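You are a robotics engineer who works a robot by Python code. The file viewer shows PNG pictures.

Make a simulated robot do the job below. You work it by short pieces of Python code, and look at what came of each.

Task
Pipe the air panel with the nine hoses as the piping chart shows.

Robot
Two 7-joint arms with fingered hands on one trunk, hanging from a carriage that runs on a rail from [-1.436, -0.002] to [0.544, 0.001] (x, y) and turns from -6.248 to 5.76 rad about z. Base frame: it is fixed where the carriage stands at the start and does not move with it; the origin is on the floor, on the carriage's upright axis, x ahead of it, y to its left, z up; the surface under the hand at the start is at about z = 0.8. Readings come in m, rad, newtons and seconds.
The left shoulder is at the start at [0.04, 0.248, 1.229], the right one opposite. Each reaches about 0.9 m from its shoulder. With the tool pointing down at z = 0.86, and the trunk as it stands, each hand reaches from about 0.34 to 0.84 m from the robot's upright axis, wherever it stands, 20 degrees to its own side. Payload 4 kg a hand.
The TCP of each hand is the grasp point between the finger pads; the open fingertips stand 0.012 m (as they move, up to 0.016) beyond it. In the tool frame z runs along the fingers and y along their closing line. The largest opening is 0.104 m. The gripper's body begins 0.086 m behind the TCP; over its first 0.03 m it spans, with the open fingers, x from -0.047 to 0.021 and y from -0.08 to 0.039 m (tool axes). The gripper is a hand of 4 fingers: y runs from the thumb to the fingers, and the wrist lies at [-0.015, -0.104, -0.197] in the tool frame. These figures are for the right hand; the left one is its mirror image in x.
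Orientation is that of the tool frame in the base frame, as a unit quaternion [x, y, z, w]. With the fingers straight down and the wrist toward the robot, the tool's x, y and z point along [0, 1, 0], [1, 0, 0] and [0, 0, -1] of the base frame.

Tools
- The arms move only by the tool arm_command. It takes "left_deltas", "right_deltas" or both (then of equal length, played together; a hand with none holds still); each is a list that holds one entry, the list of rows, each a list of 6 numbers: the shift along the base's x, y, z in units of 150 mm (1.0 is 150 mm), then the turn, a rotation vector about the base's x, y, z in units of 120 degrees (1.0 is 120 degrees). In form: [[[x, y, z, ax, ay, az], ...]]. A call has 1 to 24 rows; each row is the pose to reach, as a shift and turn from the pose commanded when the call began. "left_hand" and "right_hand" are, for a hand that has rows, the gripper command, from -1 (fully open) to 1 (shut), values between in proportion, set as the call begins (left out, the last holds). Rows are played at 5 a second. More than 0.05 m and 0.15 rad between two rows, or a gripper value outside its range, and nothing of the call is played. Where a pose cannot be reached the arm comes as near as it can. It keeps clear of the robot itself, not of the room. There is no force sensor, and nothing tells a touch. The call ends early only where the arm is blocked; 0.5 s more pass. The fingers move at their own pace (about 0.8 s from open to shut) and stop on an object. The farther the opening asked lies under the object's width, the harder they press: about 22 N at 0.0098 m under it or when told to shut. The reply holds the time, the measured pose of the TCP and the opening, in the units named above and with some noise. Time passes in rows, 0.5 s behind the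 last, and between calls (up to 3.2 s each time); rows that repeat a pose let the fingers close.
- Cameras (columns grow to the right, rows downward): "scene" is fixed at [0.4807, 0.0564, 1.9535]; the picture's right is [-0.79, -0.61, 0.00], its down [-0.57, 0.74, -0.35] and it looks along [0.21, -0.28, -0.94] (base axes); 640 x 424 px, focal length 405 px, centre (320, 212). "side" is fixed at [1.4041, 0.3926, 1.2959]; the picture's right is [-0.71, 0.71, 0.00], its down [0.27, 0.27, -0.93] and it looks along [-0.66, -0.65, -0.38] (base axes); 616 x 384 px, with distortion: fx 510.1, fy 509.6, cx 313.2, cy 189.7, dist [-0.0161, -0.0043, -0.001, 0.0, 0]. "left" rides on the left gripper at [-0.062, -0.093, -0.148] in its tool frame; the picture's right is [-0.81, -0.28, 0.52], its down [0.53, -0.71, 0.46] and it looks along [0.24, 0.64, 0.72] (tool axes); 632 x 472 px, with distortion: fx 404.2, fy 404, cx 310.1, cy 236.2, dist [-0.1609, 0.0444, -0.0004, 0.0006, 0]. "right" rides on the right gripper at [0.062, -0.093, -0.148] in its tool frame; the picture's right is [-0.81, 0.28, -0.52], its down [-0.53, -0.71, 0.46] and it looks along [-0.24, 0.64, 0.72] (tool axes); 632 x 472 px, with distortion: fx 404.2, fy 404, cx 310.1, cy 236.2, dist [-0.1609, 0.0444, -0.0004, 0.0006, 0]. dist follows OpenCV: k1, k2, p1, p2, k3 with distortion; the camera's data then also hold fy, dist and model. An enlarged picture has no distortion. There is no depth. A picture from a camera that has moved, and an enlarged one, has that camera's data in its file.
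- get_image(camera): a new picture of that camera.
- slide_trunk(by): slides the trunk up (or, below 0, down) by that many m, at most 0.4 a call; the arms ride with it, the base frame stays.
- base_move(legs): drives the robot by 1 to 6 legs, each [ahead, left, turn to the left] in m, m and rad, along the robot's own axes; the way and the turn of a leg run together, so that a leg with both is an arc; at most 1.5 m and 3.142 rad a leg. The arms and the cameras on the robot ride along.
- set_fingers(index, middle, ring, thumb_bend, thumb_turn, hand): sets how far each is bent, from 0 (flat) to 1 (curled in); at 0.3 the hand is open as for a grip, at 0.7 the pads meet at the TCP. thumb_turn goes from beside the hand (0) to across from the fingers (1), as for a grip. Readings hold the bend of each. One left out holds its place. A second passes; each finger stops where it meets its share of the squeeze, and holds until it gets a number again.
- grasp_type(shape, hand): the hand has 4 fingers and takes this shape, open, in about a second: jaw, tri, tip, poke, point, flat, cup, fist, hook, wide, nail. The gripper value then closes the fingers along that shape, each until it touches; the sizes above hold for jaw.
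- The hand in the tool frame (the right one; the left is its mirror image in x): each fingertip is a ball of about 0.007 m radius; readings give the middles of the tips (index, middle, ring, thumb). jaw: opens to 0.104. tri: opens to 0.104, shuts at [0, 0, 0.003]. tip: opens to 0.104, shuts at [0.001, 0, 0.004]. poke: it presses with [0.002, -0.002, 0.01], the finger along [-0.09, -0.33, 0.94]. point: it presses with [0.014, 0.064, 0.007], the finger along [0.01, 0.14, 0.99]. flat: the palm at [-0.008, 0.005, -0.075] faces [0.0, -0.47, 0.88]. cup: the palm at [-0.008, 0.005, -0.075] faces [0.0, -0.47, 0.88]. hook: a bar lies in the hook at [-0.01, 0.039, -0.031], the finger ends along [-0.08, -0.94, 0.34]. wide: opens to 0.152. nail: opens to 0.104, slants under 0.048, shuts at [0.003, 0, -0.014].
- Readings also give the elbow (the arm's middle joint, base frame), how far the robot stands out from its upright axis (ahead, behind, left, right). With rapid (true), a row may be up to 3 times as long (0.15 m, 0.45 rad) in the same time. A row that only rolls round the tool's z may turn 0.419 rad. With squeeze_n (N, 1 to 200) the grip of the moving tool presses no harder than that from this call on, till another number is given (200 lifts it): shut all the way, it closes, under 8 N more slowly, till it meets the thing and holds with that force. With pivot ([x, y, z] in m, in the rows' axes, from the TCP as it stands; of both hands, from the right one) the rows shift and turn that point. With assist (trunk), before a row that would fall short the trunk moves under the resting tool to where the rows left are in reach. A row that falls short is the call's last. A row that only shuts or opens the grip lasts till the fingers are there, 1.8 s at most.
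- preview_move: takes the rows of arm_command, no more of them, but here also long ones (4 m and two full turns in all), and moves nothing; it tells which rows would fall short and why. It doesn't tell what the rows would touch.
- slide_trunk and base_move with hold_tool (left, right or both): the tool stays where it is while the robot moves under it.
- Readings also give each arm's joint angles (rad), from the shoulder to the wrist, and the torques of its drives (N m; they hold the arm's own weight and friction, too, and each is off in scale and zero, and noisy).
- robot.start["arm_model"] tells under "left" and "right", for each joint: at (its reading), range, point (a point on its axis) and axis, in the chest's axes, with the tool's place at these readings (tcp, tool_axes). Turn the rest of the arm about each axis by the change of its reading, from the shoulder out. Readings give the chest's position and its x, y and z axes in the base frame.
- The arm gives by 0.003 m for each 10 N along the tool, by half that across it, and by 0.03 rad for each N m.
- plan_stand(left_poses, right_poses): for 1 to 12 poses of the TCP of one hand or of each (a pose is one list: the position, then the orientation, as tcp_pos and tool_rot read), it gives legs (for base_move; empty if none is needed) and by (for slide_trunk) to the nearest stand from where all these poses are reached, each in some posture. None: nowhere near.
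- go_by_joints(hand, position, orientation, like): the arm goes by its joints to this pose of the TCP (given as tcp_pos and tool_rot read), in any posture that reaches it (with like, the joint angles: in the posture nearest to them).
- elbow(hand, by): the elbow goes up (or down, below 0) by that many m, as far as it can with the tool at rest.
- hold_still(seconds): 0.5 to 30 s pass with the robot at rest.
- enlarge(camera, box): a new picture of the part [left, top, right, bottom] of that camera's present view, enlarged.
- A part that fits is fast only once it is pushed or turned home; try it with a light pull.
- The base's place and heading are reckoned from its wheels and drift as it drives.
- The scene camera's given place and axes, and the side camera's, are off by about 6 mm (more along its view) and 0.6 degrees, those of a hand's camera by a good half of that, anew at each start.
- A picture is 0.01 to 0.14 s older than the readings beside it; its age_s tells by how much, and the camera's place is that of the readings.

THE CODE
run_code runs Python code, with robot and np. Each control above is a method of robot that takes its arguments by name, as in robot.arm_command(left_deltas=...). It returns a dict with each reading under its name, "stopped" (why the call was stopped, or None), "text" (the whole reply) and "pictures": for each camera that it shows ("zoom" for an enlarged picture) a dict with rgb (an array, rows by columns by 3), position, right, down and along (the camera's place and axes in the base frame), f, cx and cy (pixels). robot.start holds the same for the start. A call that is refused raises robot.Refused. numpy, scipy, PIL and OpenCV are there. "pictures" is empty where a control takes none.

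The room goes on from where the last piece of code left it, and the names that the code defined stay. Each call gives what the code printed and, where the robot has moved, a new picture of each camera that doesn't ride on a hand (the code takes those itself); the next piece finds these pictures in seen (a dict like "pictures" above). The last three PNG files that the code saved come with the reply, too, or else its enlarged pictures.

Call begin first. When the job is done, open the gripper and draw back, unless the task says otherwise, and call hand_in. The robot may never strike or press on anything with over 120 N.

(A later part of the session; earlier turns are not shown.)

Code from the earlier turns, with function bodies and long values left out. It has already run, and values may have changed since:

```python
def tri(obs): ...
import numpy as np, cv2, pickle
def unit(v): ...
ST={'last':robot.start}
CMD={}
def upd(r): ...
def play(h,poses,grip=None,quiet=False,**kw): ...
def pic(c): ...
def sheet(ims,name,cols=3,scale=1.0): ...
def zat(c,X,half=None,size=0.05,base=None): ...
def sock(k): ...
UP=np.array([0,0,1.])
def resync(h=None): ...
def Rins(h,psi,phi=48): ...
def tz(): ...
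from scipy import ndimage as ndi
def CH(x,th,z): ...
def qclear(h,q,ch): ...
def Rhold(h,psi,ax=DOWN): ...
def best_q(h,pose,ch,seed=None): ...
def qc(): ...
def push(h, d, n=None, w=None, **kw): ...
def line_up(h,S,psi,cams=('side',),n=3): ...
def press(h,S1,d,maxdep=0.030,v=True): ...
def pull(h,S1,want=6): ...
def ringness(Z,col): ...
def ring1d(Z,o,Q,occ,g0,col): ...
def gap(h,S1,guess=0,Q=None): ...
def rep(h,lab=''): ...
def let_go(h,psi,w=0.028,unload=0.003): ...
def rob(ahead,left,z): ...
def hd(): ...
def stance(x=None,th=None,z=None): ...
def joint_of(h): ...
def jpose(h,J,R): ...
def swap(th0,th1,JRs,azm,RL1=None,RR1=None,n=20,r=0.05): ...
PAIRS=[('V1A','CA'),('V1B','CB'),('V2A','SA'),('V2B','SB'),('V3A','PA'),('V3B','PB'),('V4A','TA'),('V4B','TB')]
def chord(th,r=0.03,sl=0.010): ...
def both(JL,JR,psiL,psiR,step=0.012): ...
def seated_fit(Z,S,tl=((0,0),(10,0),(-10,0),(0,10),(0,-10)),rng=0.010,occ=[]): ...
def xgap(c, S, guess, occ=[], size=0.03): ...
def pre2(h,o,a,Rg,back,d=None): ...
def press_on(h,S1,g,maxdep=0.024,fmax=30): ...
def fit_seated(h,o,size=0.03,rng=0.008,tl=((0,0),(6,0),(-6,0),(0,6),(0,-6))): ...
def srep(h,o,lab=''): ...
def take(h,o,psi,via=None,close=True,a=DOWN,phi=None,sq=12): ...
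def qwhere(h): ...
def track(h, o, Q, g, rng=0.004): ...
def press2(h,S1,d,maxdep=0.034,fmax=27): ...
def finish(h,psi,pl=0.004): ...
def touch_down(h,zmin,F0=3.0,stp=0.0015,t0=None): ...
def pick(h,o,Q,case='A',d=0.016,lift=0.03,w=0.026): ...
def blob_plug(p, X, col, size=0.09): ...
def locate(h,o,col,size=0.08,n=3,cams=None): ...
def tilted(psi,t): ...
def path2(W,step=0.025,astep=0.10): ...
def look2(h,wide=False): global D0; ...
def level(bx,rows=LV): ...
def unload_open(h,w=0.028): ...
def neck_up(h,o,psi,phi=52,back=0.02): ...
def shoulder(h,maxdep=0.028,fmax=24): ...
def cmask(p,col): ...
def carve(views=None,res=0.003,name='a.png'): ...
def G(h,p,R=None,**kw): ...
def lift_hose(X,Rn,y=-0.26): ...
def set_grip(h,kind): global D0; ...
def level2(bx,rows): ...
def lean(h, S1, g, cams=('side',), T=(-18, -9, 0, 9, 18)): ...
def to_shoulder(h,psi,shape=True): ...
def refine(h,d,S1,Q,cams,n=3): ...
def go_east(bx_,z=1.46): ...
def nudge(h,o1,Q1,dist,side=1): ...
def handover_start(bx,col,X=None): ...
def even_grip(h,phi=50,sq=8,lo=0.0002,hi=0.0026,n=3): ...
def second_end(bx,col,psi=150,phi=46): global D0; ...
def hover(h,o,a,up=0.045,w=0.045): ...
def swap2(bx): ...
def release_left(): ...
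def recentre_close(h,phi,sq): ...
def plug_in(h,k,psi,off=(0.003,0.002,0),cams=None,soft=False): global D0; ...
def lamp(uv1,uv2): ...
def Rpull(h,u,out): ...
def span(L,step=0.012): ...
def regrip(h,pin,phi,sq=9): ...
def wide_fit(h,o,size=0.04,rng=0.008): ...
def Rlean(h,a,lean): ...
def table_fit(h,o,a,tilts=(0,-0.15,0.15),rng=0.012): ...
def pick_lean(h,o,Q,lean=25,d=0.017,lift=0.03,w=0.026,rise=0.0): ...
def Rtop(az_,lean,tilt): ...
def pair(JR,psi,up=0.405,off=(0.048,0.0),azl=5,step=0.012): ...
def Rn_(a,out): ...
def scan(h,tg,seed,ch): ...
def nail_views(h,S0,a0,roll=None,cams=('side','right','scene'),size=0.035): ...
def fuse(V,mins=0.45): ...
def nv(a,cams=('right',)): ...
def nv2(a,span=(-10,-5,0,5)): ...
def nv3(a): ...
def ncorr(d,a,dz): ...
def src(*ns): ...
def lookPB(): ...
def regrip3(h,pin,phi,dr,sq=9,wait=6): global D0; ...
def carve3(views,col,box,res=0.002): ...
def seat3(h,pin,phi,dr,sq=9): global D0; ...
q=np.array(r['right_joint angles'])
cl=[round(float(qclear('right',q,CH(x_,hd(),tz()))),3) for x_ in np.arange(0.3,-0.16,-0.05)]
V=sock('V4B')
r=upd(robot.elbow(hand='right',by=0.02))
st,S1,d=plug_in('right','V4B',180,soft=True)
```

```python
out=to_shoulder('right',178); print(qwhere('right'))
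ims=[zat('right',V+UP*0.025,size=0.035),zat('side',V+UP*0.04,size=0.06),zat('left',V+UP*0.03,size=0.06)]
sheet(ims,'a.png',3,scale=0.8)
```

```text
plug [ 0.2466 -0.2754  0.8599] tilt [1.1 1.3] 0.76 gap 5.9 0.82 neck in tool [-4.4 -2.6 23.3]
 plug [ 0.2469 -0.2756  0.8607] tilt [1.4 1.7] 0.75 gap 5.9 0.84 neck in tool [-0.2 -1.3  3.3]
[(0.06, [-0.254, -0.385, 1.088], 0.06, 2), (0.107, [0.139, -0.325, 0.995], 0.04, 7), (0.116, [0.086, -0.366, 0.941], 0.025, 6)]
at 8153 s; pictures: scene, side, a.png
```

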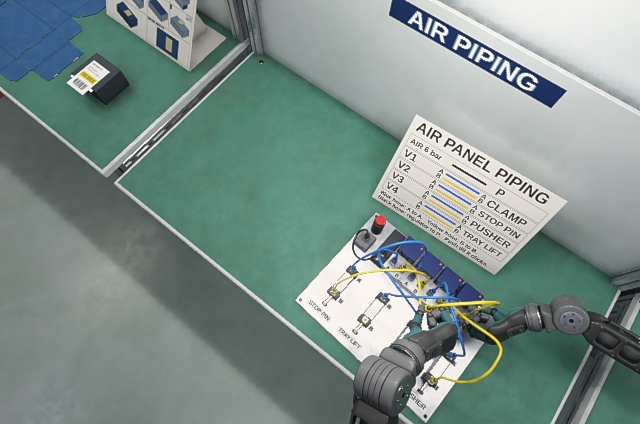

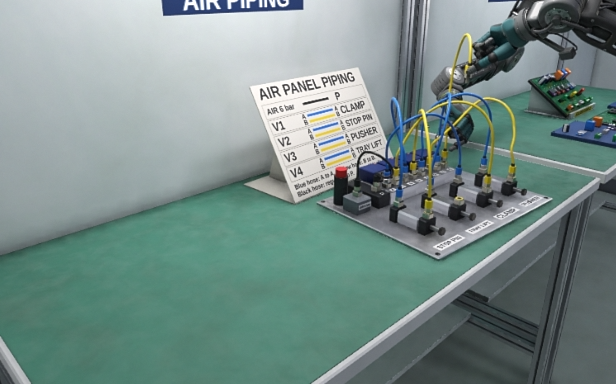

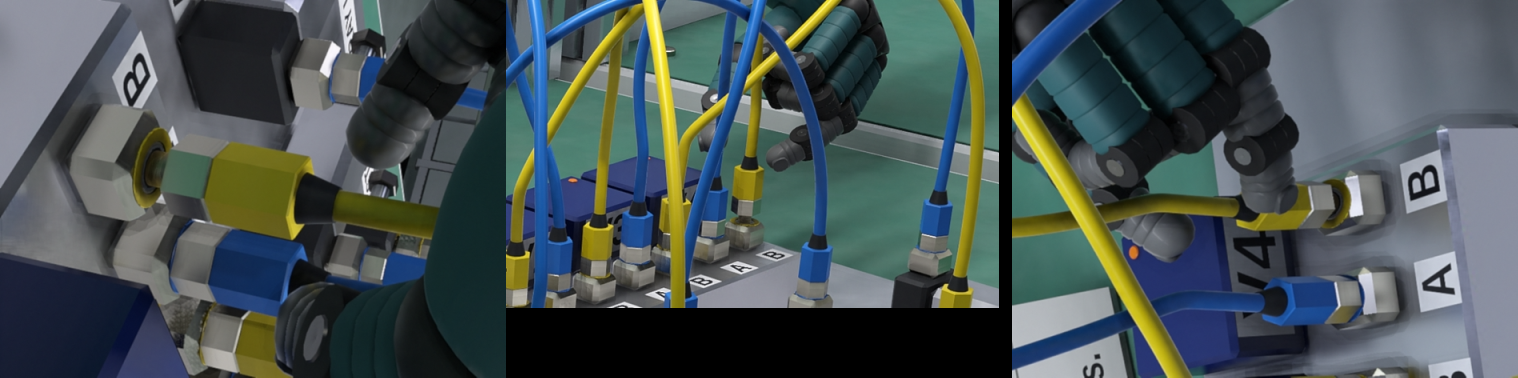

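```python
st,ims=shoulder('right',fmax=28)
if st.startswith('home'): ok,im2=finish('right',178); ims=ims[-2:]+im2
sheet(ims[-4:],'a.png',2,scale=0.8); print(qwhere('right'))
```

```text
in 7 F [-0.1  0.5  8. ] moved [ 1.5 -0.8 -2.2] gap 5.4 0.73 0.68 tilt [1.6 4.3] neck [-1.3 -3.3 -0.1] spread 14.9
in 10 F [-0.3  0.2 10.5] moved [ 1.  -0.6 -3.7] gap 4.5 0.73 0.75 tilt [1.9 2.7] neck [-1.6 -3.1 -0.5] spread 15.9
in 14 F [-1.2 -0.6 10.6] moved [ 1.4  2.2 -7. ] gap 0.9 0.79 0.66 tilt [4.  0.9] neck [-1.  -3.9 -2.1] spread 15.9
in 17 F [ 0.5  1.4 15.7] moved [  2.3   2.9 -10.6] gap 0.3 0.81 0.64 tilt [1.5 1.2] neck [-1.8 -3.2 -1.5] spread 15.9
in 20 F [ 0.9  2.  19.7] moved [ 2.9  1.1 -9.2] gap 0.3 0.82 0.62 tilt [1.5 1.4] neck [-2.  -3.5 -2.7] spread 16.4
home
pull F [-0.9  1.4 -5.1] gap 0.4 0.82 0.6 tilt [1.4 1.8]
free gap 0.8 0.76 0.65 tilt [2.9 3. ]
[(0.072, [-0.293, -0.396, 1.102], 0.06, 2), (0.101, [-0.177, -0.389, 1.088], 0.055, 3), (0.126, [-0.062, -0.383, 1.074], 0.055, 4)]
at 8172 s; pictures: scene, side, a.png
```

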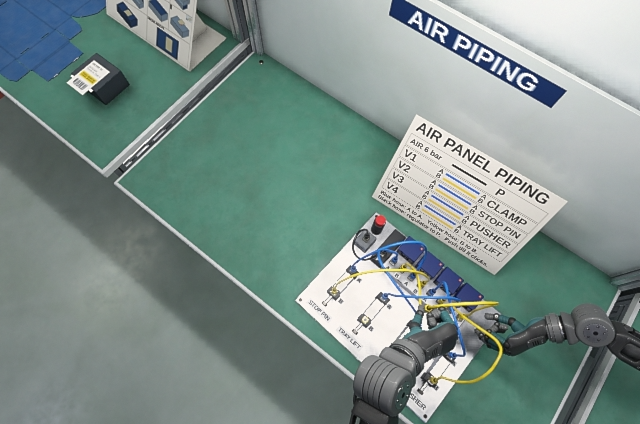

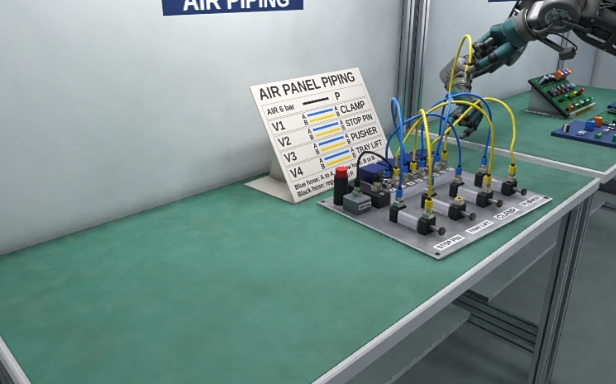

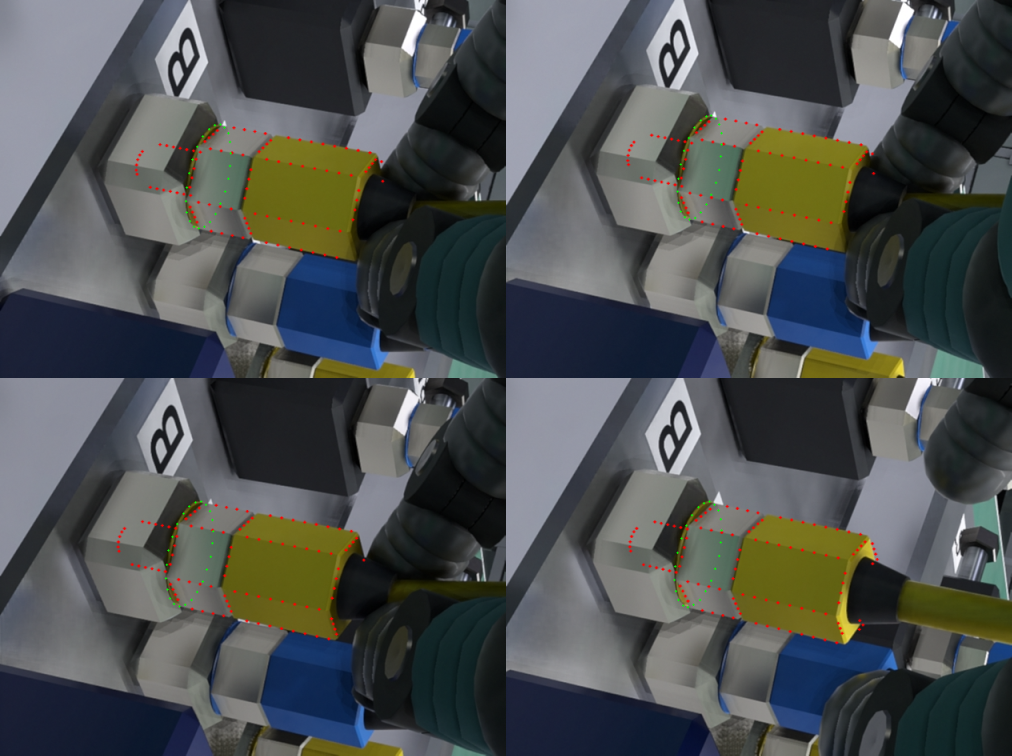

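```python
x,R=CMD['right']; G('right',x+np.array([-0.035,-0.035,0.03]),step=0.015)
G('right',[0.14,-0.325,0.99],Rins('right',162,58),step=0.015,astep=0.08); print(qwhere('right'))
T=sock('TB')
for J in ([0.41,-0.135,1.09],[0.432,-0.12,1.01],[0.443,-0.116,0.935]):
    G('left',*jpose('left',J,Rhold('left',114)),step=0.008,astep=0.05); im=look2('left'); print(ST['last']['left_opening'],qc())
sheet([im,zat('side',[0.38,-0.18,0.97],size=0.15),zat('scene',[0.38,-0.18,0.97],size=0.17),zat('left',T+UP*0.02,size=0.04),zat('side',T+UP*0.02,size=0.04),zat('right',T+UP*0.02,size=0.04)],'a.png',3,scale=0.8)
```

```text
[(0.11, [-0.278, -0.379, 1.135], 0.055, 3), (0.118, [-0.393, -0.38, 1.148], 0.06, 2), (0.134, [-0.162, -0.378, 1.122], 0.055, 4)]
left pinch pt [ 0.  -1.1  4.4] tip [-22.8  -3.7  23.7] phi 49.8 skew -5.1 roll(30=flat) 32 score 0.76
0.0087 [0.265, 0.109]
left pinch pt [ 0.2 -1.1  4.4] tip [-22.   -3.   24.5] phi 48.0 skew -3.7 roll(30=flat) 32 score 0.85
0.0084 [0.199, 0.109]
left pinch pt [ 0.3 -0.8  4.9] tip [-22.   -2.8  24.8] phi 48.3 skew -3.8 roll(30=flat) 32 score 0.79
0.0084 [0.138, 0.109]
at 8182 s; pictures: scene, side, a.png
```

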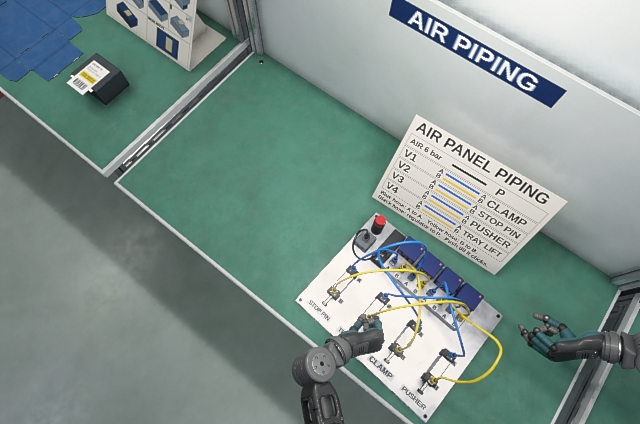

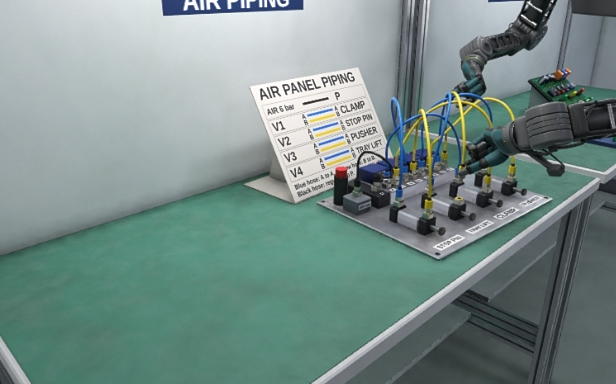

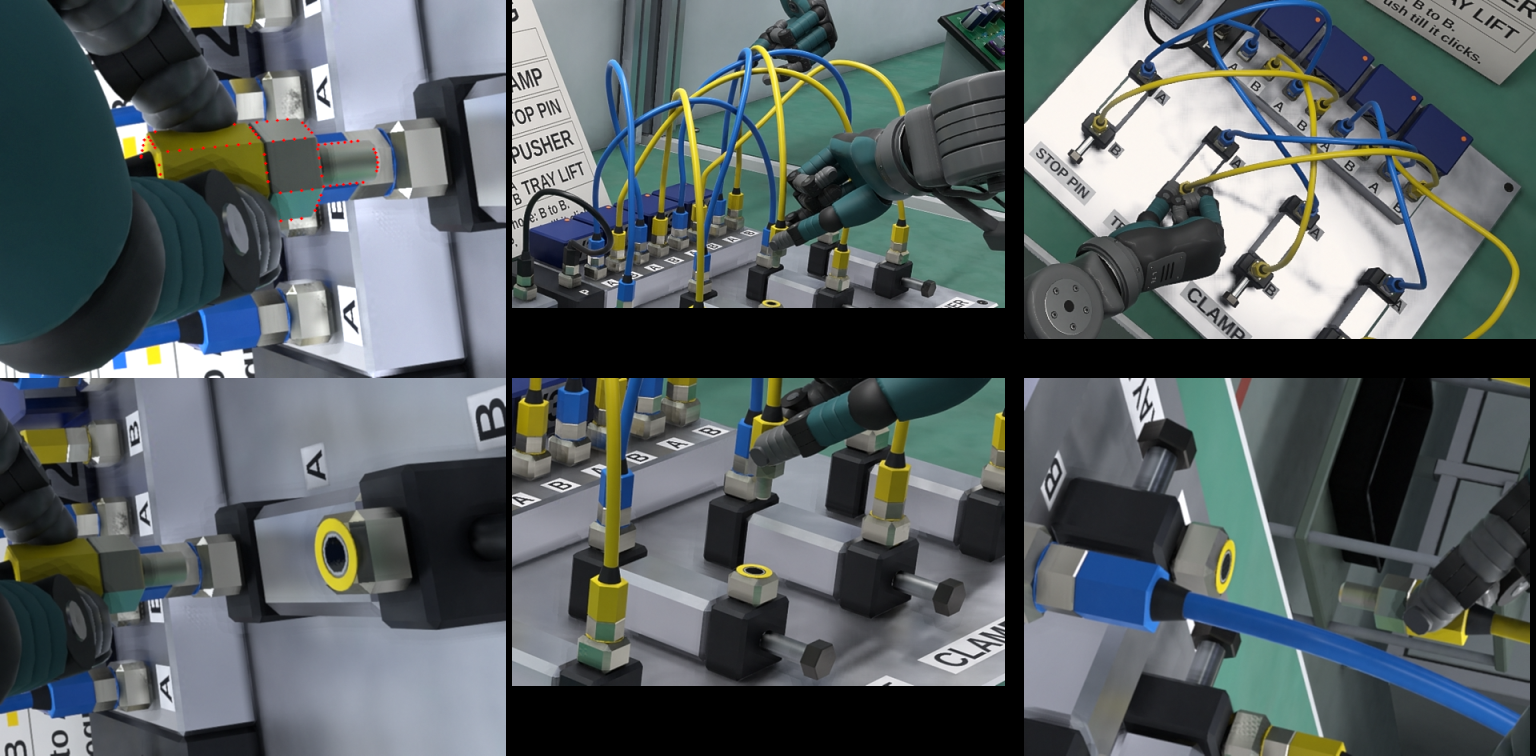

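```python
st,S1,d=plug_in('left','TB',114); print(st,qwhere('left'))
```

```text
left pinch pt [ 0.  -1.2  4.1] tip [-22.7  -3.7  23.5] phi 49.5 skew -4.8 roll(30=flat) 32 score 0.81
 own d [0.2 2.  9.1] ring 1.0 0.978 tilt [0.6 1.4]
  side d [-1.5  0.1  8.1] ring 0.88 plug 0.67 
  right d [-1.3  0.1 10.6] ring 0.56 plug 0.61 
 fused d [0.5 1.4 9.2] n 3
left pinch pt [ 0.1 -1.1  4.3] tip [-22.2  -3.1  24.2] phi 48.3 skew -3.9 roll(30=flat) 32 score 0.81
 own d [0.3 1.3 3.6] ring 0.92 0.988 tilt [-0.4 -1.3]
  side d [-0.3 -0.6  2.5] ring 0.75 plug 0.76 
  right d [-0.6 -2.9  4.7] ring 0.4 plug 0.79 NOT USED
 fused d [ 0.2 -0.1  2.9] n 2
socket off [2.  1.9 0. ]
in 5 F [-1.6  2.3  3.9] moved [-0.3 -0.7 -4.1] gap 9.7 0.85 0.64 tilt [-1.3 -3. ] slip -0.2
in 9 F [-3.2  2.5  6.7] moved [ 0.4  1.1 -6.9] gap 6.9 0.81 0.54 tilt [-1.4 -2.7] slip -0.5
in 13 F [-3.5  3.2 12.4] moved [ 1.8 -1.1 -8.7] gap 5.7 0.8 0.5 tilt [-1.5 -0.3] slip -1.1
in 17 F [-4.1  4.5 17.6] moved [  0.5  -0.5 -11.7] gap 4.8 0.82 0.49 tilt [0.7 0.5] slip -1.7
in 21 F [-4.1  6.1 21.7] moved [  0.2  -0.9 -11.9] gap 4.4 0.85 0.49 tilt [0.5 0.9] slip -2.7
in 25 F [-4.4  7.5 23.1] moved [ -1.3  -0.3 -16.3] gap 3.4 0.77 0.41 tilt [2.  1.6] slip -5.9
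stuck
stuck [(0.09, [0.446, 0.002, 0.965], 0.04, 7), (0.091, [0.456, 0.068, 0.91], 0.025, 6), (0.142, [0.478, 0.066, 0.999], 0.055, 5)]
at 8194 s; pictures: scene, side, a.png
```

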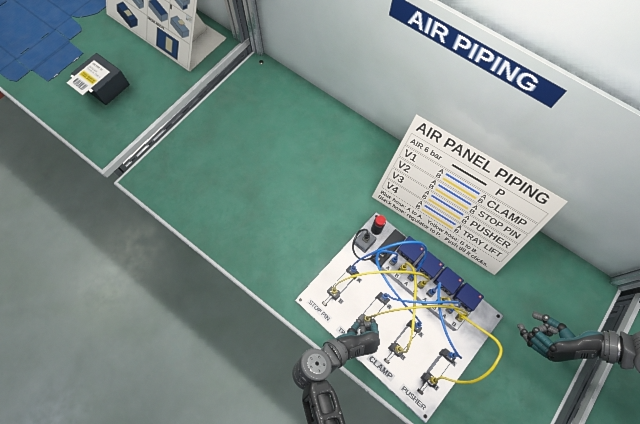

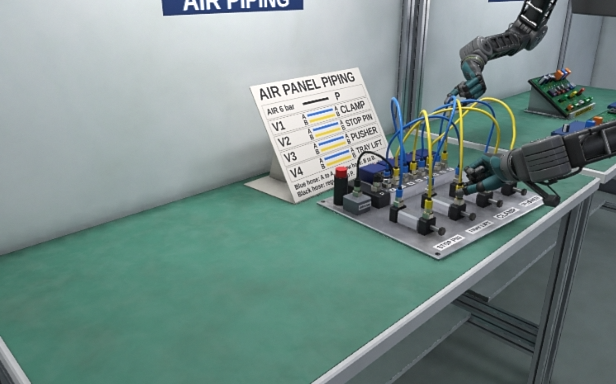

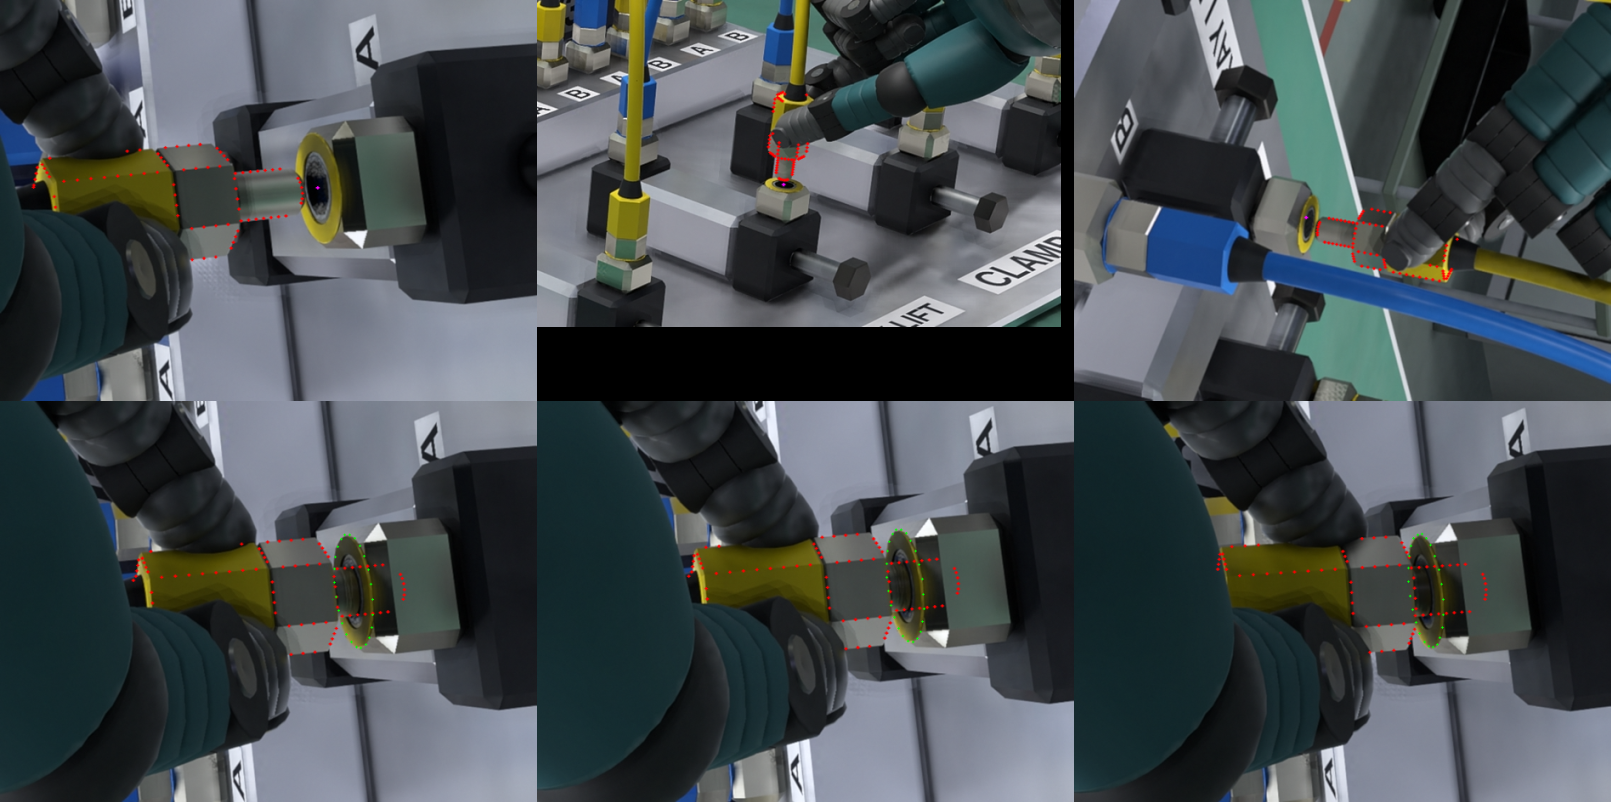

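```python
out=to_shoulder('left',114,shape=False)
ims=[zat('left',T+UP*0.025,size=0.035),zat('side',T+UP*0.03,size=0.04),zat('right',T+UP*0.03,size=0.04)]
sheet(ims,'a.png',3,scale=0.8)
```

```text
plug [ 0.4421 -0.1163  0.8572] tilt [1.3 0.5] 0.76 gap 3.4 0.77 neck in tool [1.3 0.8 7. ]
 plug [ 0.4419 -0.1159  0.8567] tilt [1.3 0.5] 0.76 gap 3.4 0.77 neck in tool [-0.7 -0.9  3. ]
at 8201 s; pictures: scene, side, a.png
```

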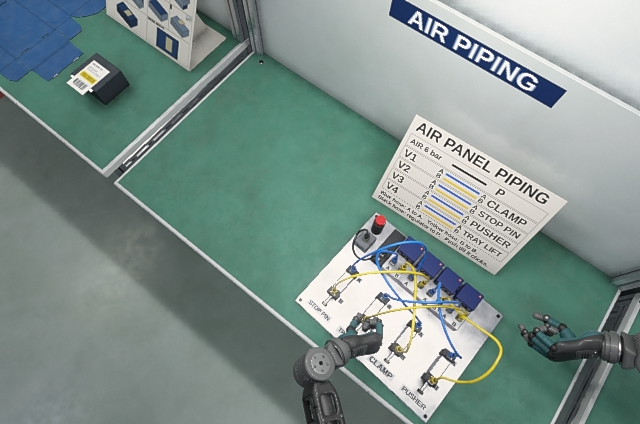

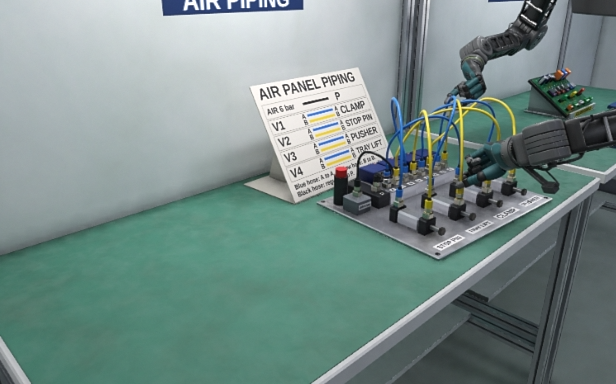

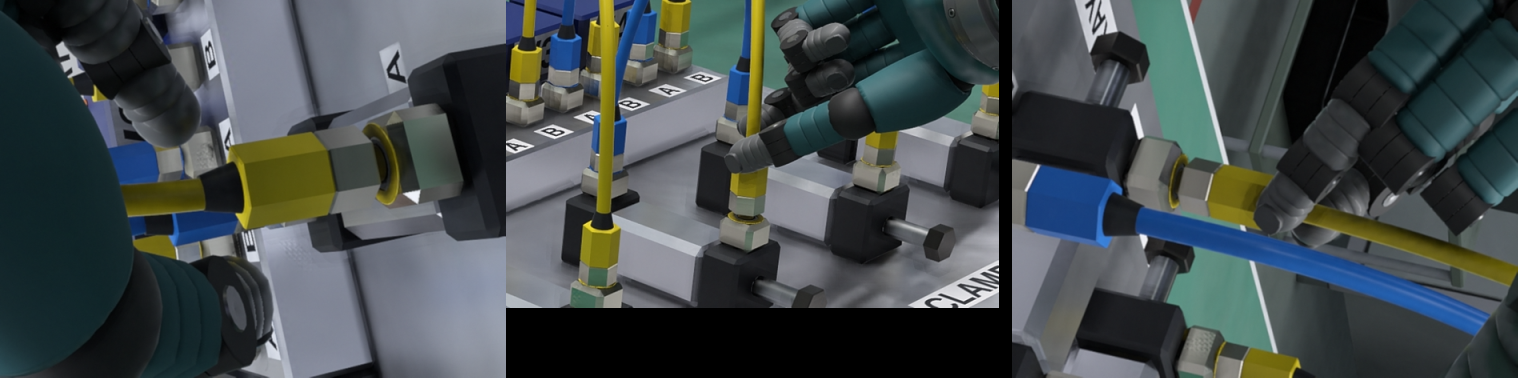

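```python
st,ims=shoulder('left',fmax=33)
if st.startswith('home'): ok,im2=finish('left',114,pl=0.005); ims=ims[-2:]+im2
sheet(ims[-4:],'a.png',2,scale=0.8)
```

```text
in 7 F [-0.9 -1.   7.8] moved [ 0.5 -0.7 -1.7] gap 3.2 0.8 0.7 tilt [1.1 2.5] neck [ 1.2 -0.3  0.8] spread 15.3
in 10 F [-3.7  1.3 12.5] moved [ 3.5 -0.1 -4.9] gap 1.3 0.83 0.69 tilt [0.8 4.1] neck [1.8 0.3 1.4] spread 15.9
in 14 F [-1.4 -0.6 14.2] moved [ 0.9  1.8 -5.9] gap -1.0 0.82 0.57 tilt [3.  8.3] neck [2.2 1.4 3.2] spread 15.9
in 17 F [-6.8  3.5 25.8] moved [ 1.3  1.8 -6.4] gap -0.8 0.82 0.57 tilt [2.4 6.8] neck [2.3 0.9 1.8] spread 15.9
home
pull F [  3.1  -4.6 -12.8] gap -0.8 0.77 0.61 tilt [1.8 5.1]
free gap -0.2 0.84 0.76 tilt [0.8 2.7]
at 8217 s; pictures: scene, side, a.png
```

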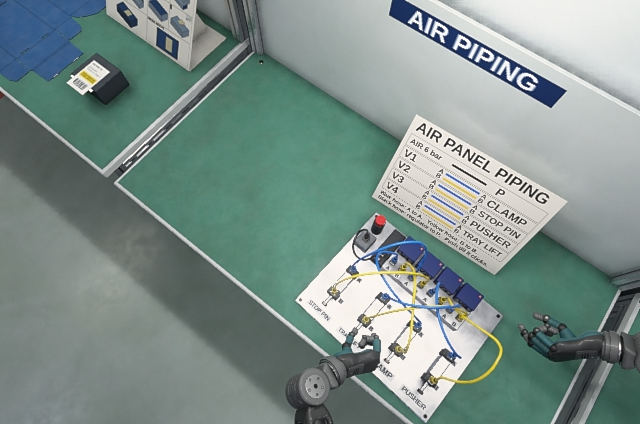

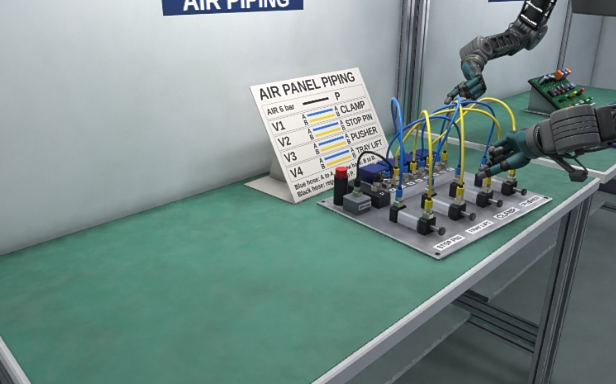

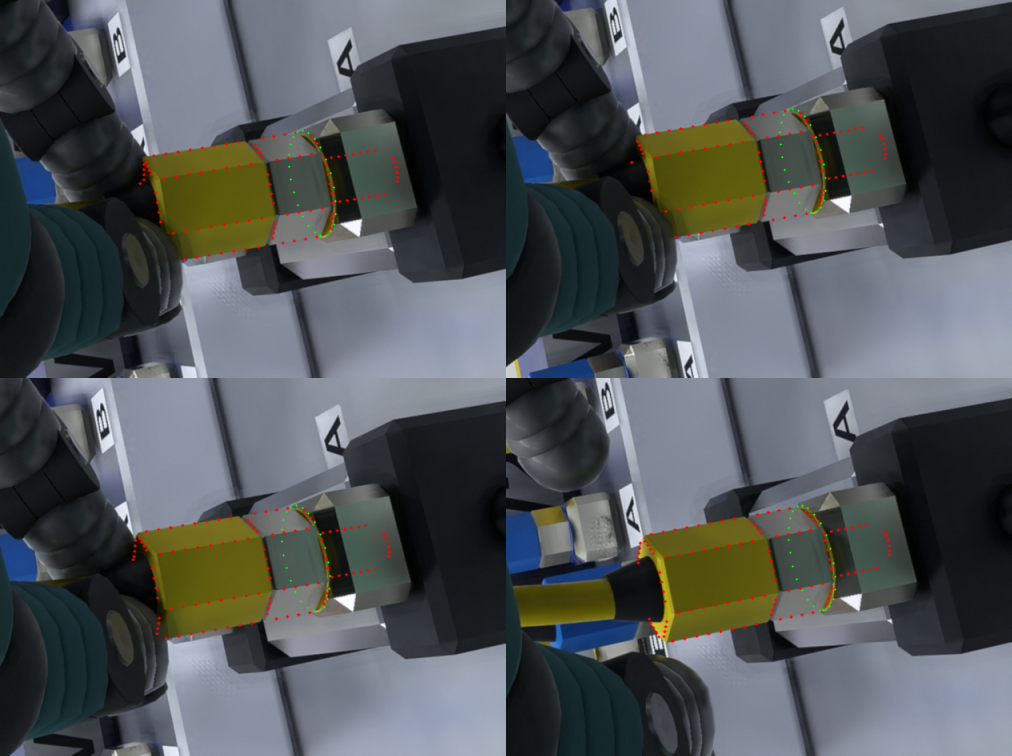

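```python
G('left',[0.41,-0.01,0.96],Rins('left',105,55),step=0.02,astep=0.08)
print(PAIRS)
def lab(im,t):
    im=np.asarray(im['rgb'] if isinstance(im,dict) else im).astype(np.uint8).copy(); cv2.putText(im,t,(8,30),0,1.0,(255,0,0),2); return im
sheet([zat('scene',[0.42,-0.5,0.95],size=0.17),zat('scene',[0.39,-0.2,0.92],size=0.22),zat('side',[0.42,-0.5,0.95],size=0.15),zat('side',[0.40,-0.2,0.93],size=0.16)],'a.png',2)
ks=['V1A','V1B','V2A','V2B','V3A','V3B','V4A','V4B','P']
sheet([lab(zat('left',sock(k)+UP*0.012,size=0.022),k) for k in ks],'b.png',3,scale=0.75)
```

```text
[('V1A', 'CA'), ('V1B', 'CB'), ('V2A', 'SA'), ('V2B', 'SB'), ('V3A', 'PA'), ('V3B', 'PB'), ('V4A', 'TA'), ('V4B', 'TB')]
at 8219 s; pictures: scene, side, a.png, b.png
```

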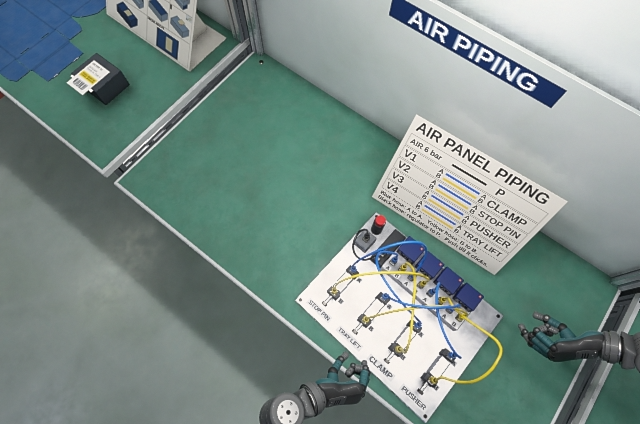

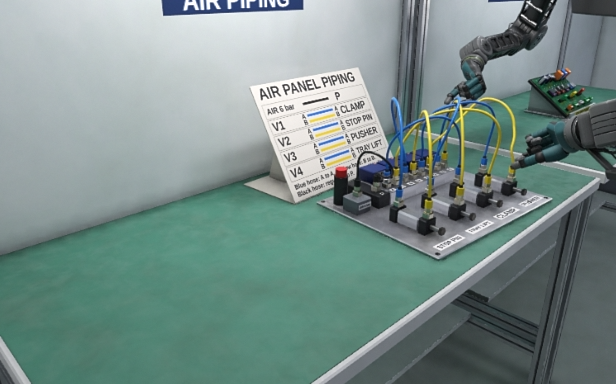

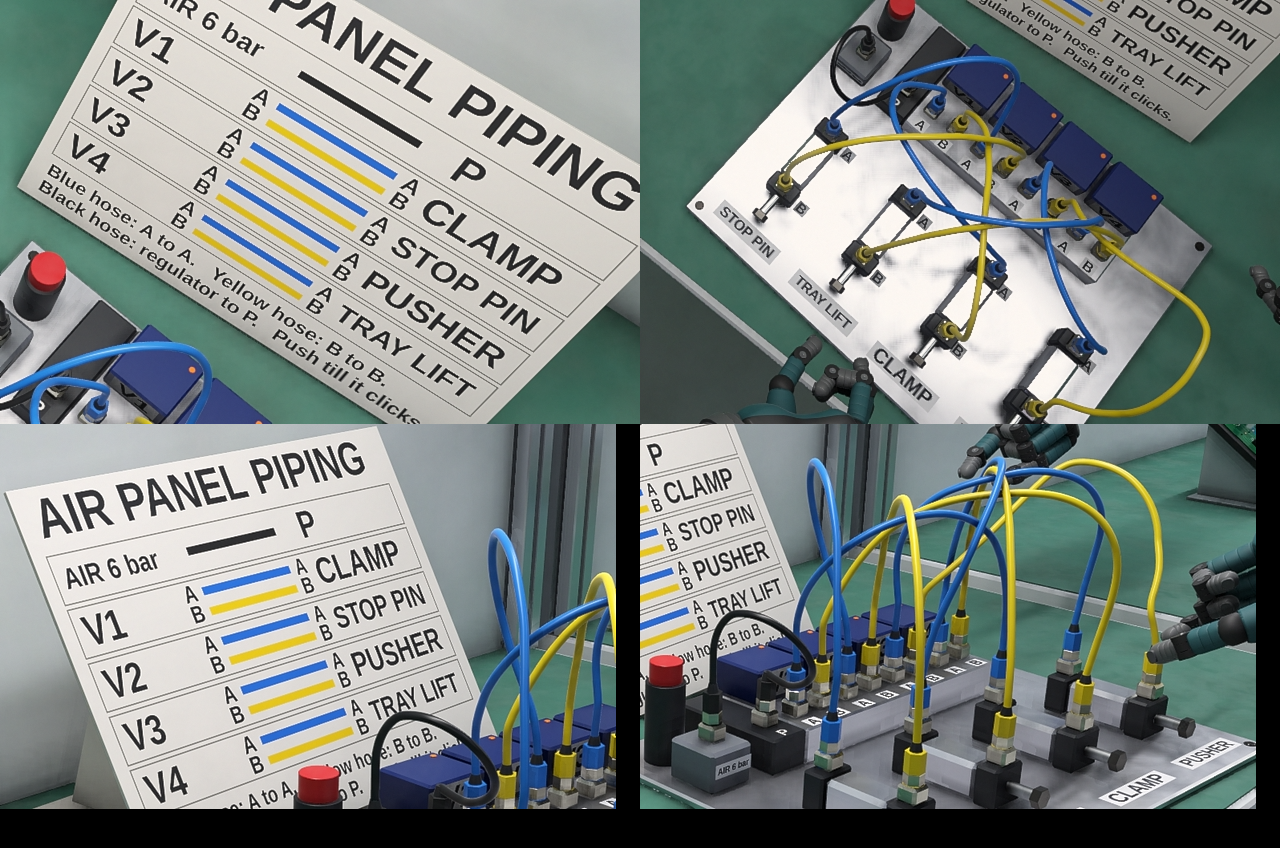

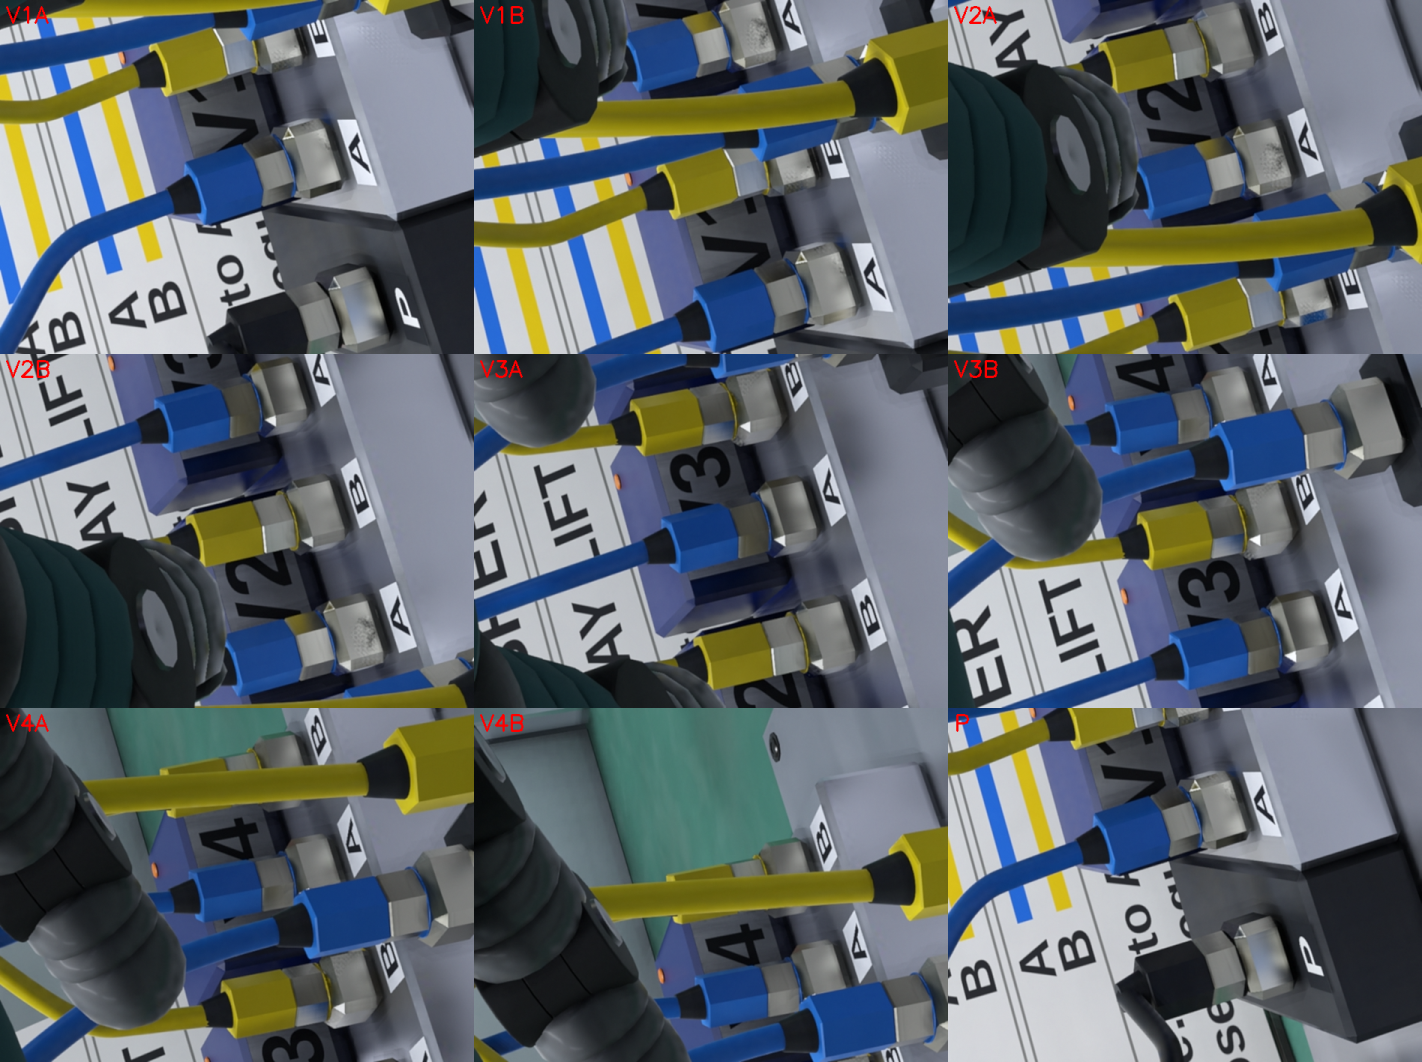

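```python
ks=['SA','SB','TA','TB','CA','CB','PA','PB','REG']
cam={'SA':'side','SB':'side','TA':'left','TB':'side','CA':'left','CB':'side','PA':'side','PB':'right','REG':'side'}
sheet([lab(zat(cam[k],sock(k)+UP*0.012,size=0.022),k) for k in ks],'b.png',3,scale=0.75)
Cb=np.array([0.53,-0.29,0.92])
Zs=zat('side',Cb,size=0.08); Zc=zat('scene',Cb,size=0.10); Zl=zat('left',Cb,size=0.09)
sheet([Zs,Zc,Zl],'a.png',2)
print(sock('P'),sock('REG'))
```

```text
[ 0.5063 -0.2974  0.8528] [ 0.5676 -0.302   0.8576]
at 8219 s; pictures: b.png, a.png
```

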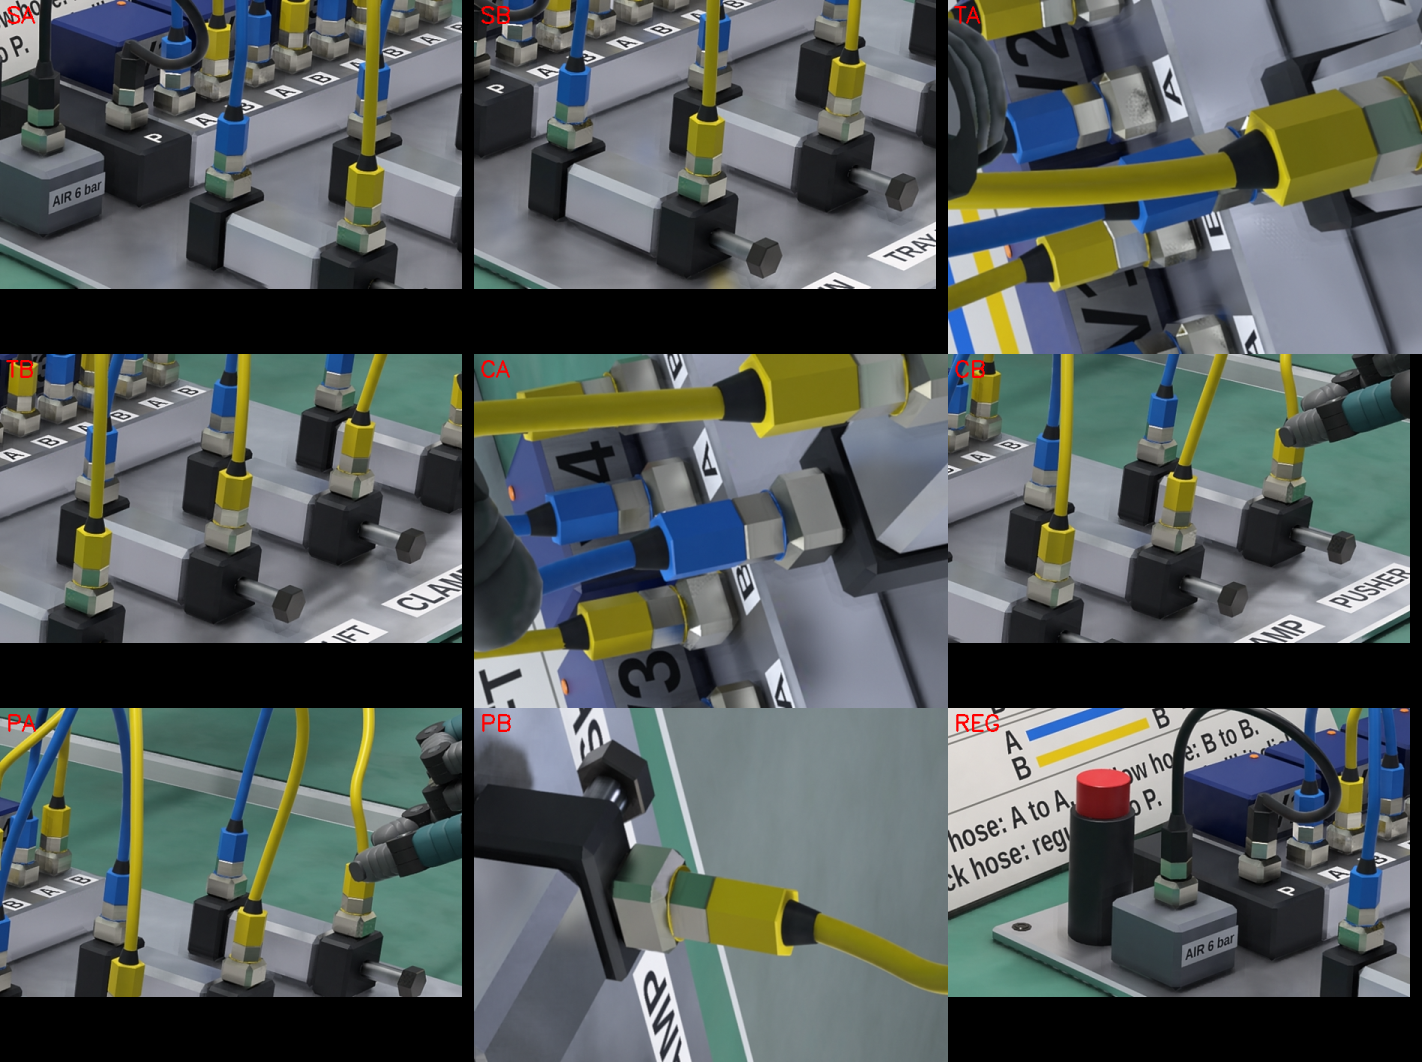

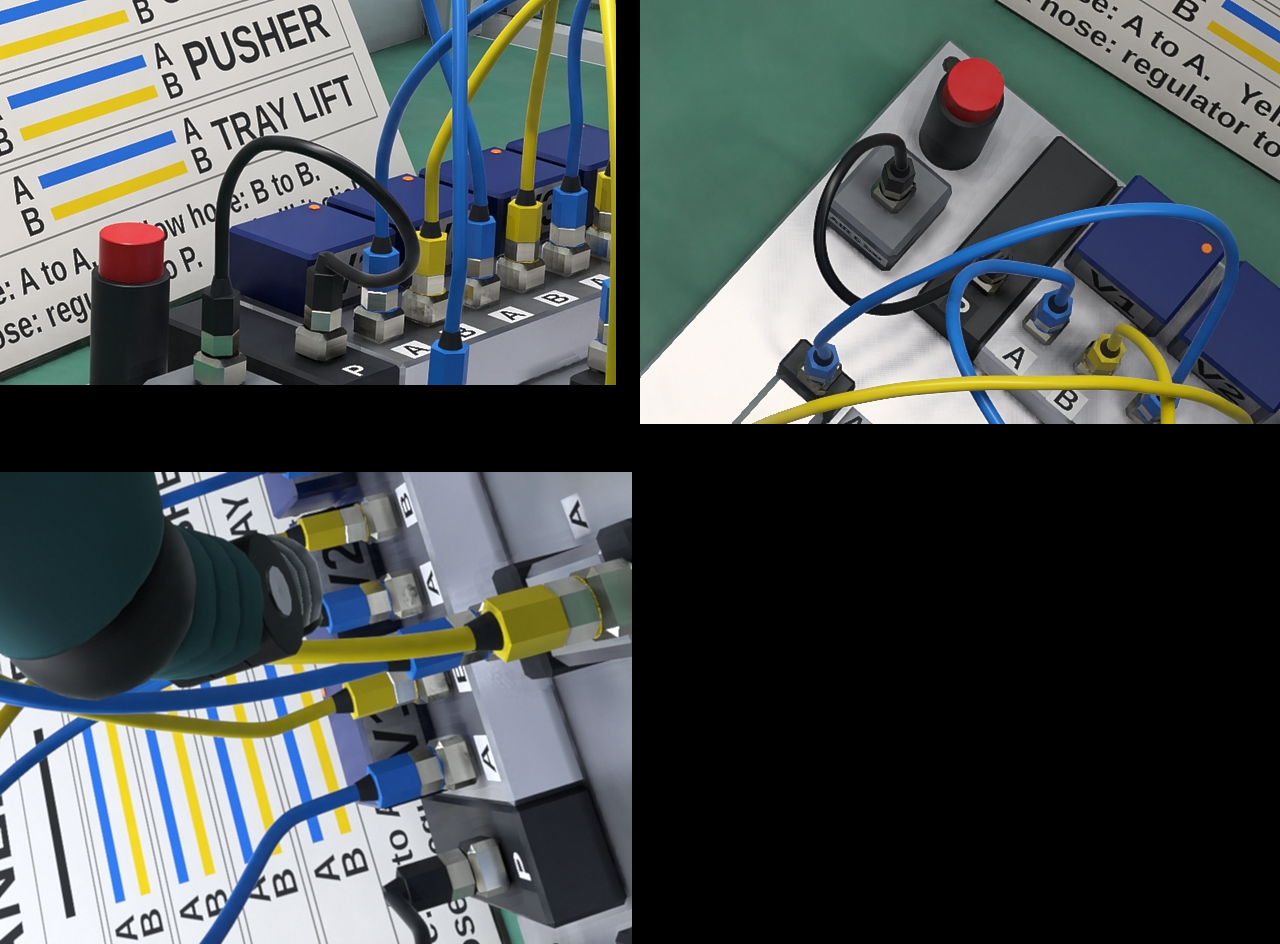

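```python
ps=np.array([(223,278),(224,220),(230,180),(248,152),(275,141),(310,148),(350,170),(385,200),(408,235),(412,260),(400,277),(375,280),(350,272),(325,262)],float)
pc=np.array([(902,165),(898,145),(885,138),(860,146),(838,175),(822,220),(822,255),(840,290),(870,308),(900,310),(935,298),(965,283),(992,268)],float)-[640,0]
def dens(p,n):
    s=np.r_[0,np.cumsum(np.linalg.norm(np.diff(p,axis=0),axis=1))]; t=np.linspace(0,s[-1],n); return np.c_[np.interp(t,s,p[:,0]),np.interp(t,s,p[:,1])]
def curve3(Za,pa,Zb,pb,n=60):
    A,B=dens(pa,n),dens(pb,n); X=np.zeros((n,n,3)); E=np.zeros((n,n))
    for i in range(n):
        for j in range(n):
            x_,e=tri([(Za,*A[i]),(Zb,*B[j])]); X[i,j]=x_; E[i,j]=max(e)
    D=np.full((n,n),1e9); D[0,0]=E[0,0]; Bk={}
    for i in range(n):
        for j in range(n):
            for di,dj in ((1,0),(0,1),(1,1)):
                if i>=di and j>=dj and D[i-di,j-dj]+E[i,j]<D[i,j]: D[i,j]=D[i-di,j-dj]+E[i,j]; Bk[i,j]=(i-di,j-dj)
    k=(n-1,n-1); out=[]
    while True:
        out.append(np.r_[X[k],E[k]])
        if k==(0,0): break
        k=Bk[k]
    return np.array(out[::-1])
BL=curve3(Zs,ps,Zc,pc); Ps=ndi.uniform_filter1d(BL[:,:3],5,axis=0,mode='nearest'); sL=np.r_[0,np.cumsum(np.linalg.norm(np.diff(Ps,axis=0),axis=1))]
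for i in range(0,len(BL),4): print(round(sL[i],3),np.round(Ps[i],3),round(BL[i,3],4),np.round(unit(Ps[min(i+2,len(BL)-1)]-Ps[max(i-2,0)]),2))
print('length',sL[-1]); print('knob top',tri([(Zs,131,234),(Zc,975-640,84)]))
```

```text
0.0 [ 0.568 -0.302  0.891] 0.0002 [0.12 0.12 0.99]
0.012 [ 0.57  -0.301  0.903] 0.0006 [0.14 0.11 0.98]
0.027 [ 0.572 -0.299  0.918] 0.0003 [0.21 0.21 0.96]
0.044 [ 0.576 -0.294  0.933] 0.0002 [0.24 0.43 0.87]
0.062 [ 0.58  -0.284  0.947] 0.0001 [0.18 0.67 0.72]
0.079 [ 0.582 -0.27   0.957] 0.0002 [0.04 0.91 0.4 ]
0.092 [ 0.582 -0.257  0.96 ] 0.0007 [-0.13  0.99  0.  ]
0.104 [ 0.579 -0.246  0.958] 0.0006 [-0.29  0.91 -0.3 ]
0.116 [ 0.575 -0.236  0.953] 0.0005 [-0.45  0.73 -0.51]
0.128 [ 0.568 -0.229  0.946] 0.0007 [-0.59  0.44 -0.68]
0.143 [ 0.559 -0.225  0.935] 0.0006 [-0.63  0.13 -0.77]
0.159 [ 0.549 -0.225  0.922] 0.0001 [-0.63 -0.16 -0.76]
0.177 [ 0.538 -0.231  0.91 ] 0.0 [-0.61 -0.42 -0.67]
0.194 [ 0.528 -0.24   0.899] 0.0001 [-0.49 -0.65 -0.58]
0.211 [ 0.521 -0.252  0.89 ] 0.0001 [-0.4  -0.79 -0.46]
0.226 [ 0.515 -0.265  0.885] 0.0004 [-0.41 -0.87 -0.28]
0.24 [ 0.51  -0.277  0.882] 0.0007 [-0.37 -0.92 -0.16]
0.252 [ 0.506 -0.289  0.881] 0.0005 [-0.14 -0.99  0.  ]
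length 0.2555000168628229
knob top (array([ 0.5635, -0.3577,  0.8929]), [0.0001, 0.0001])
at 8219 s; pictures: none, as the robot has not moved
```

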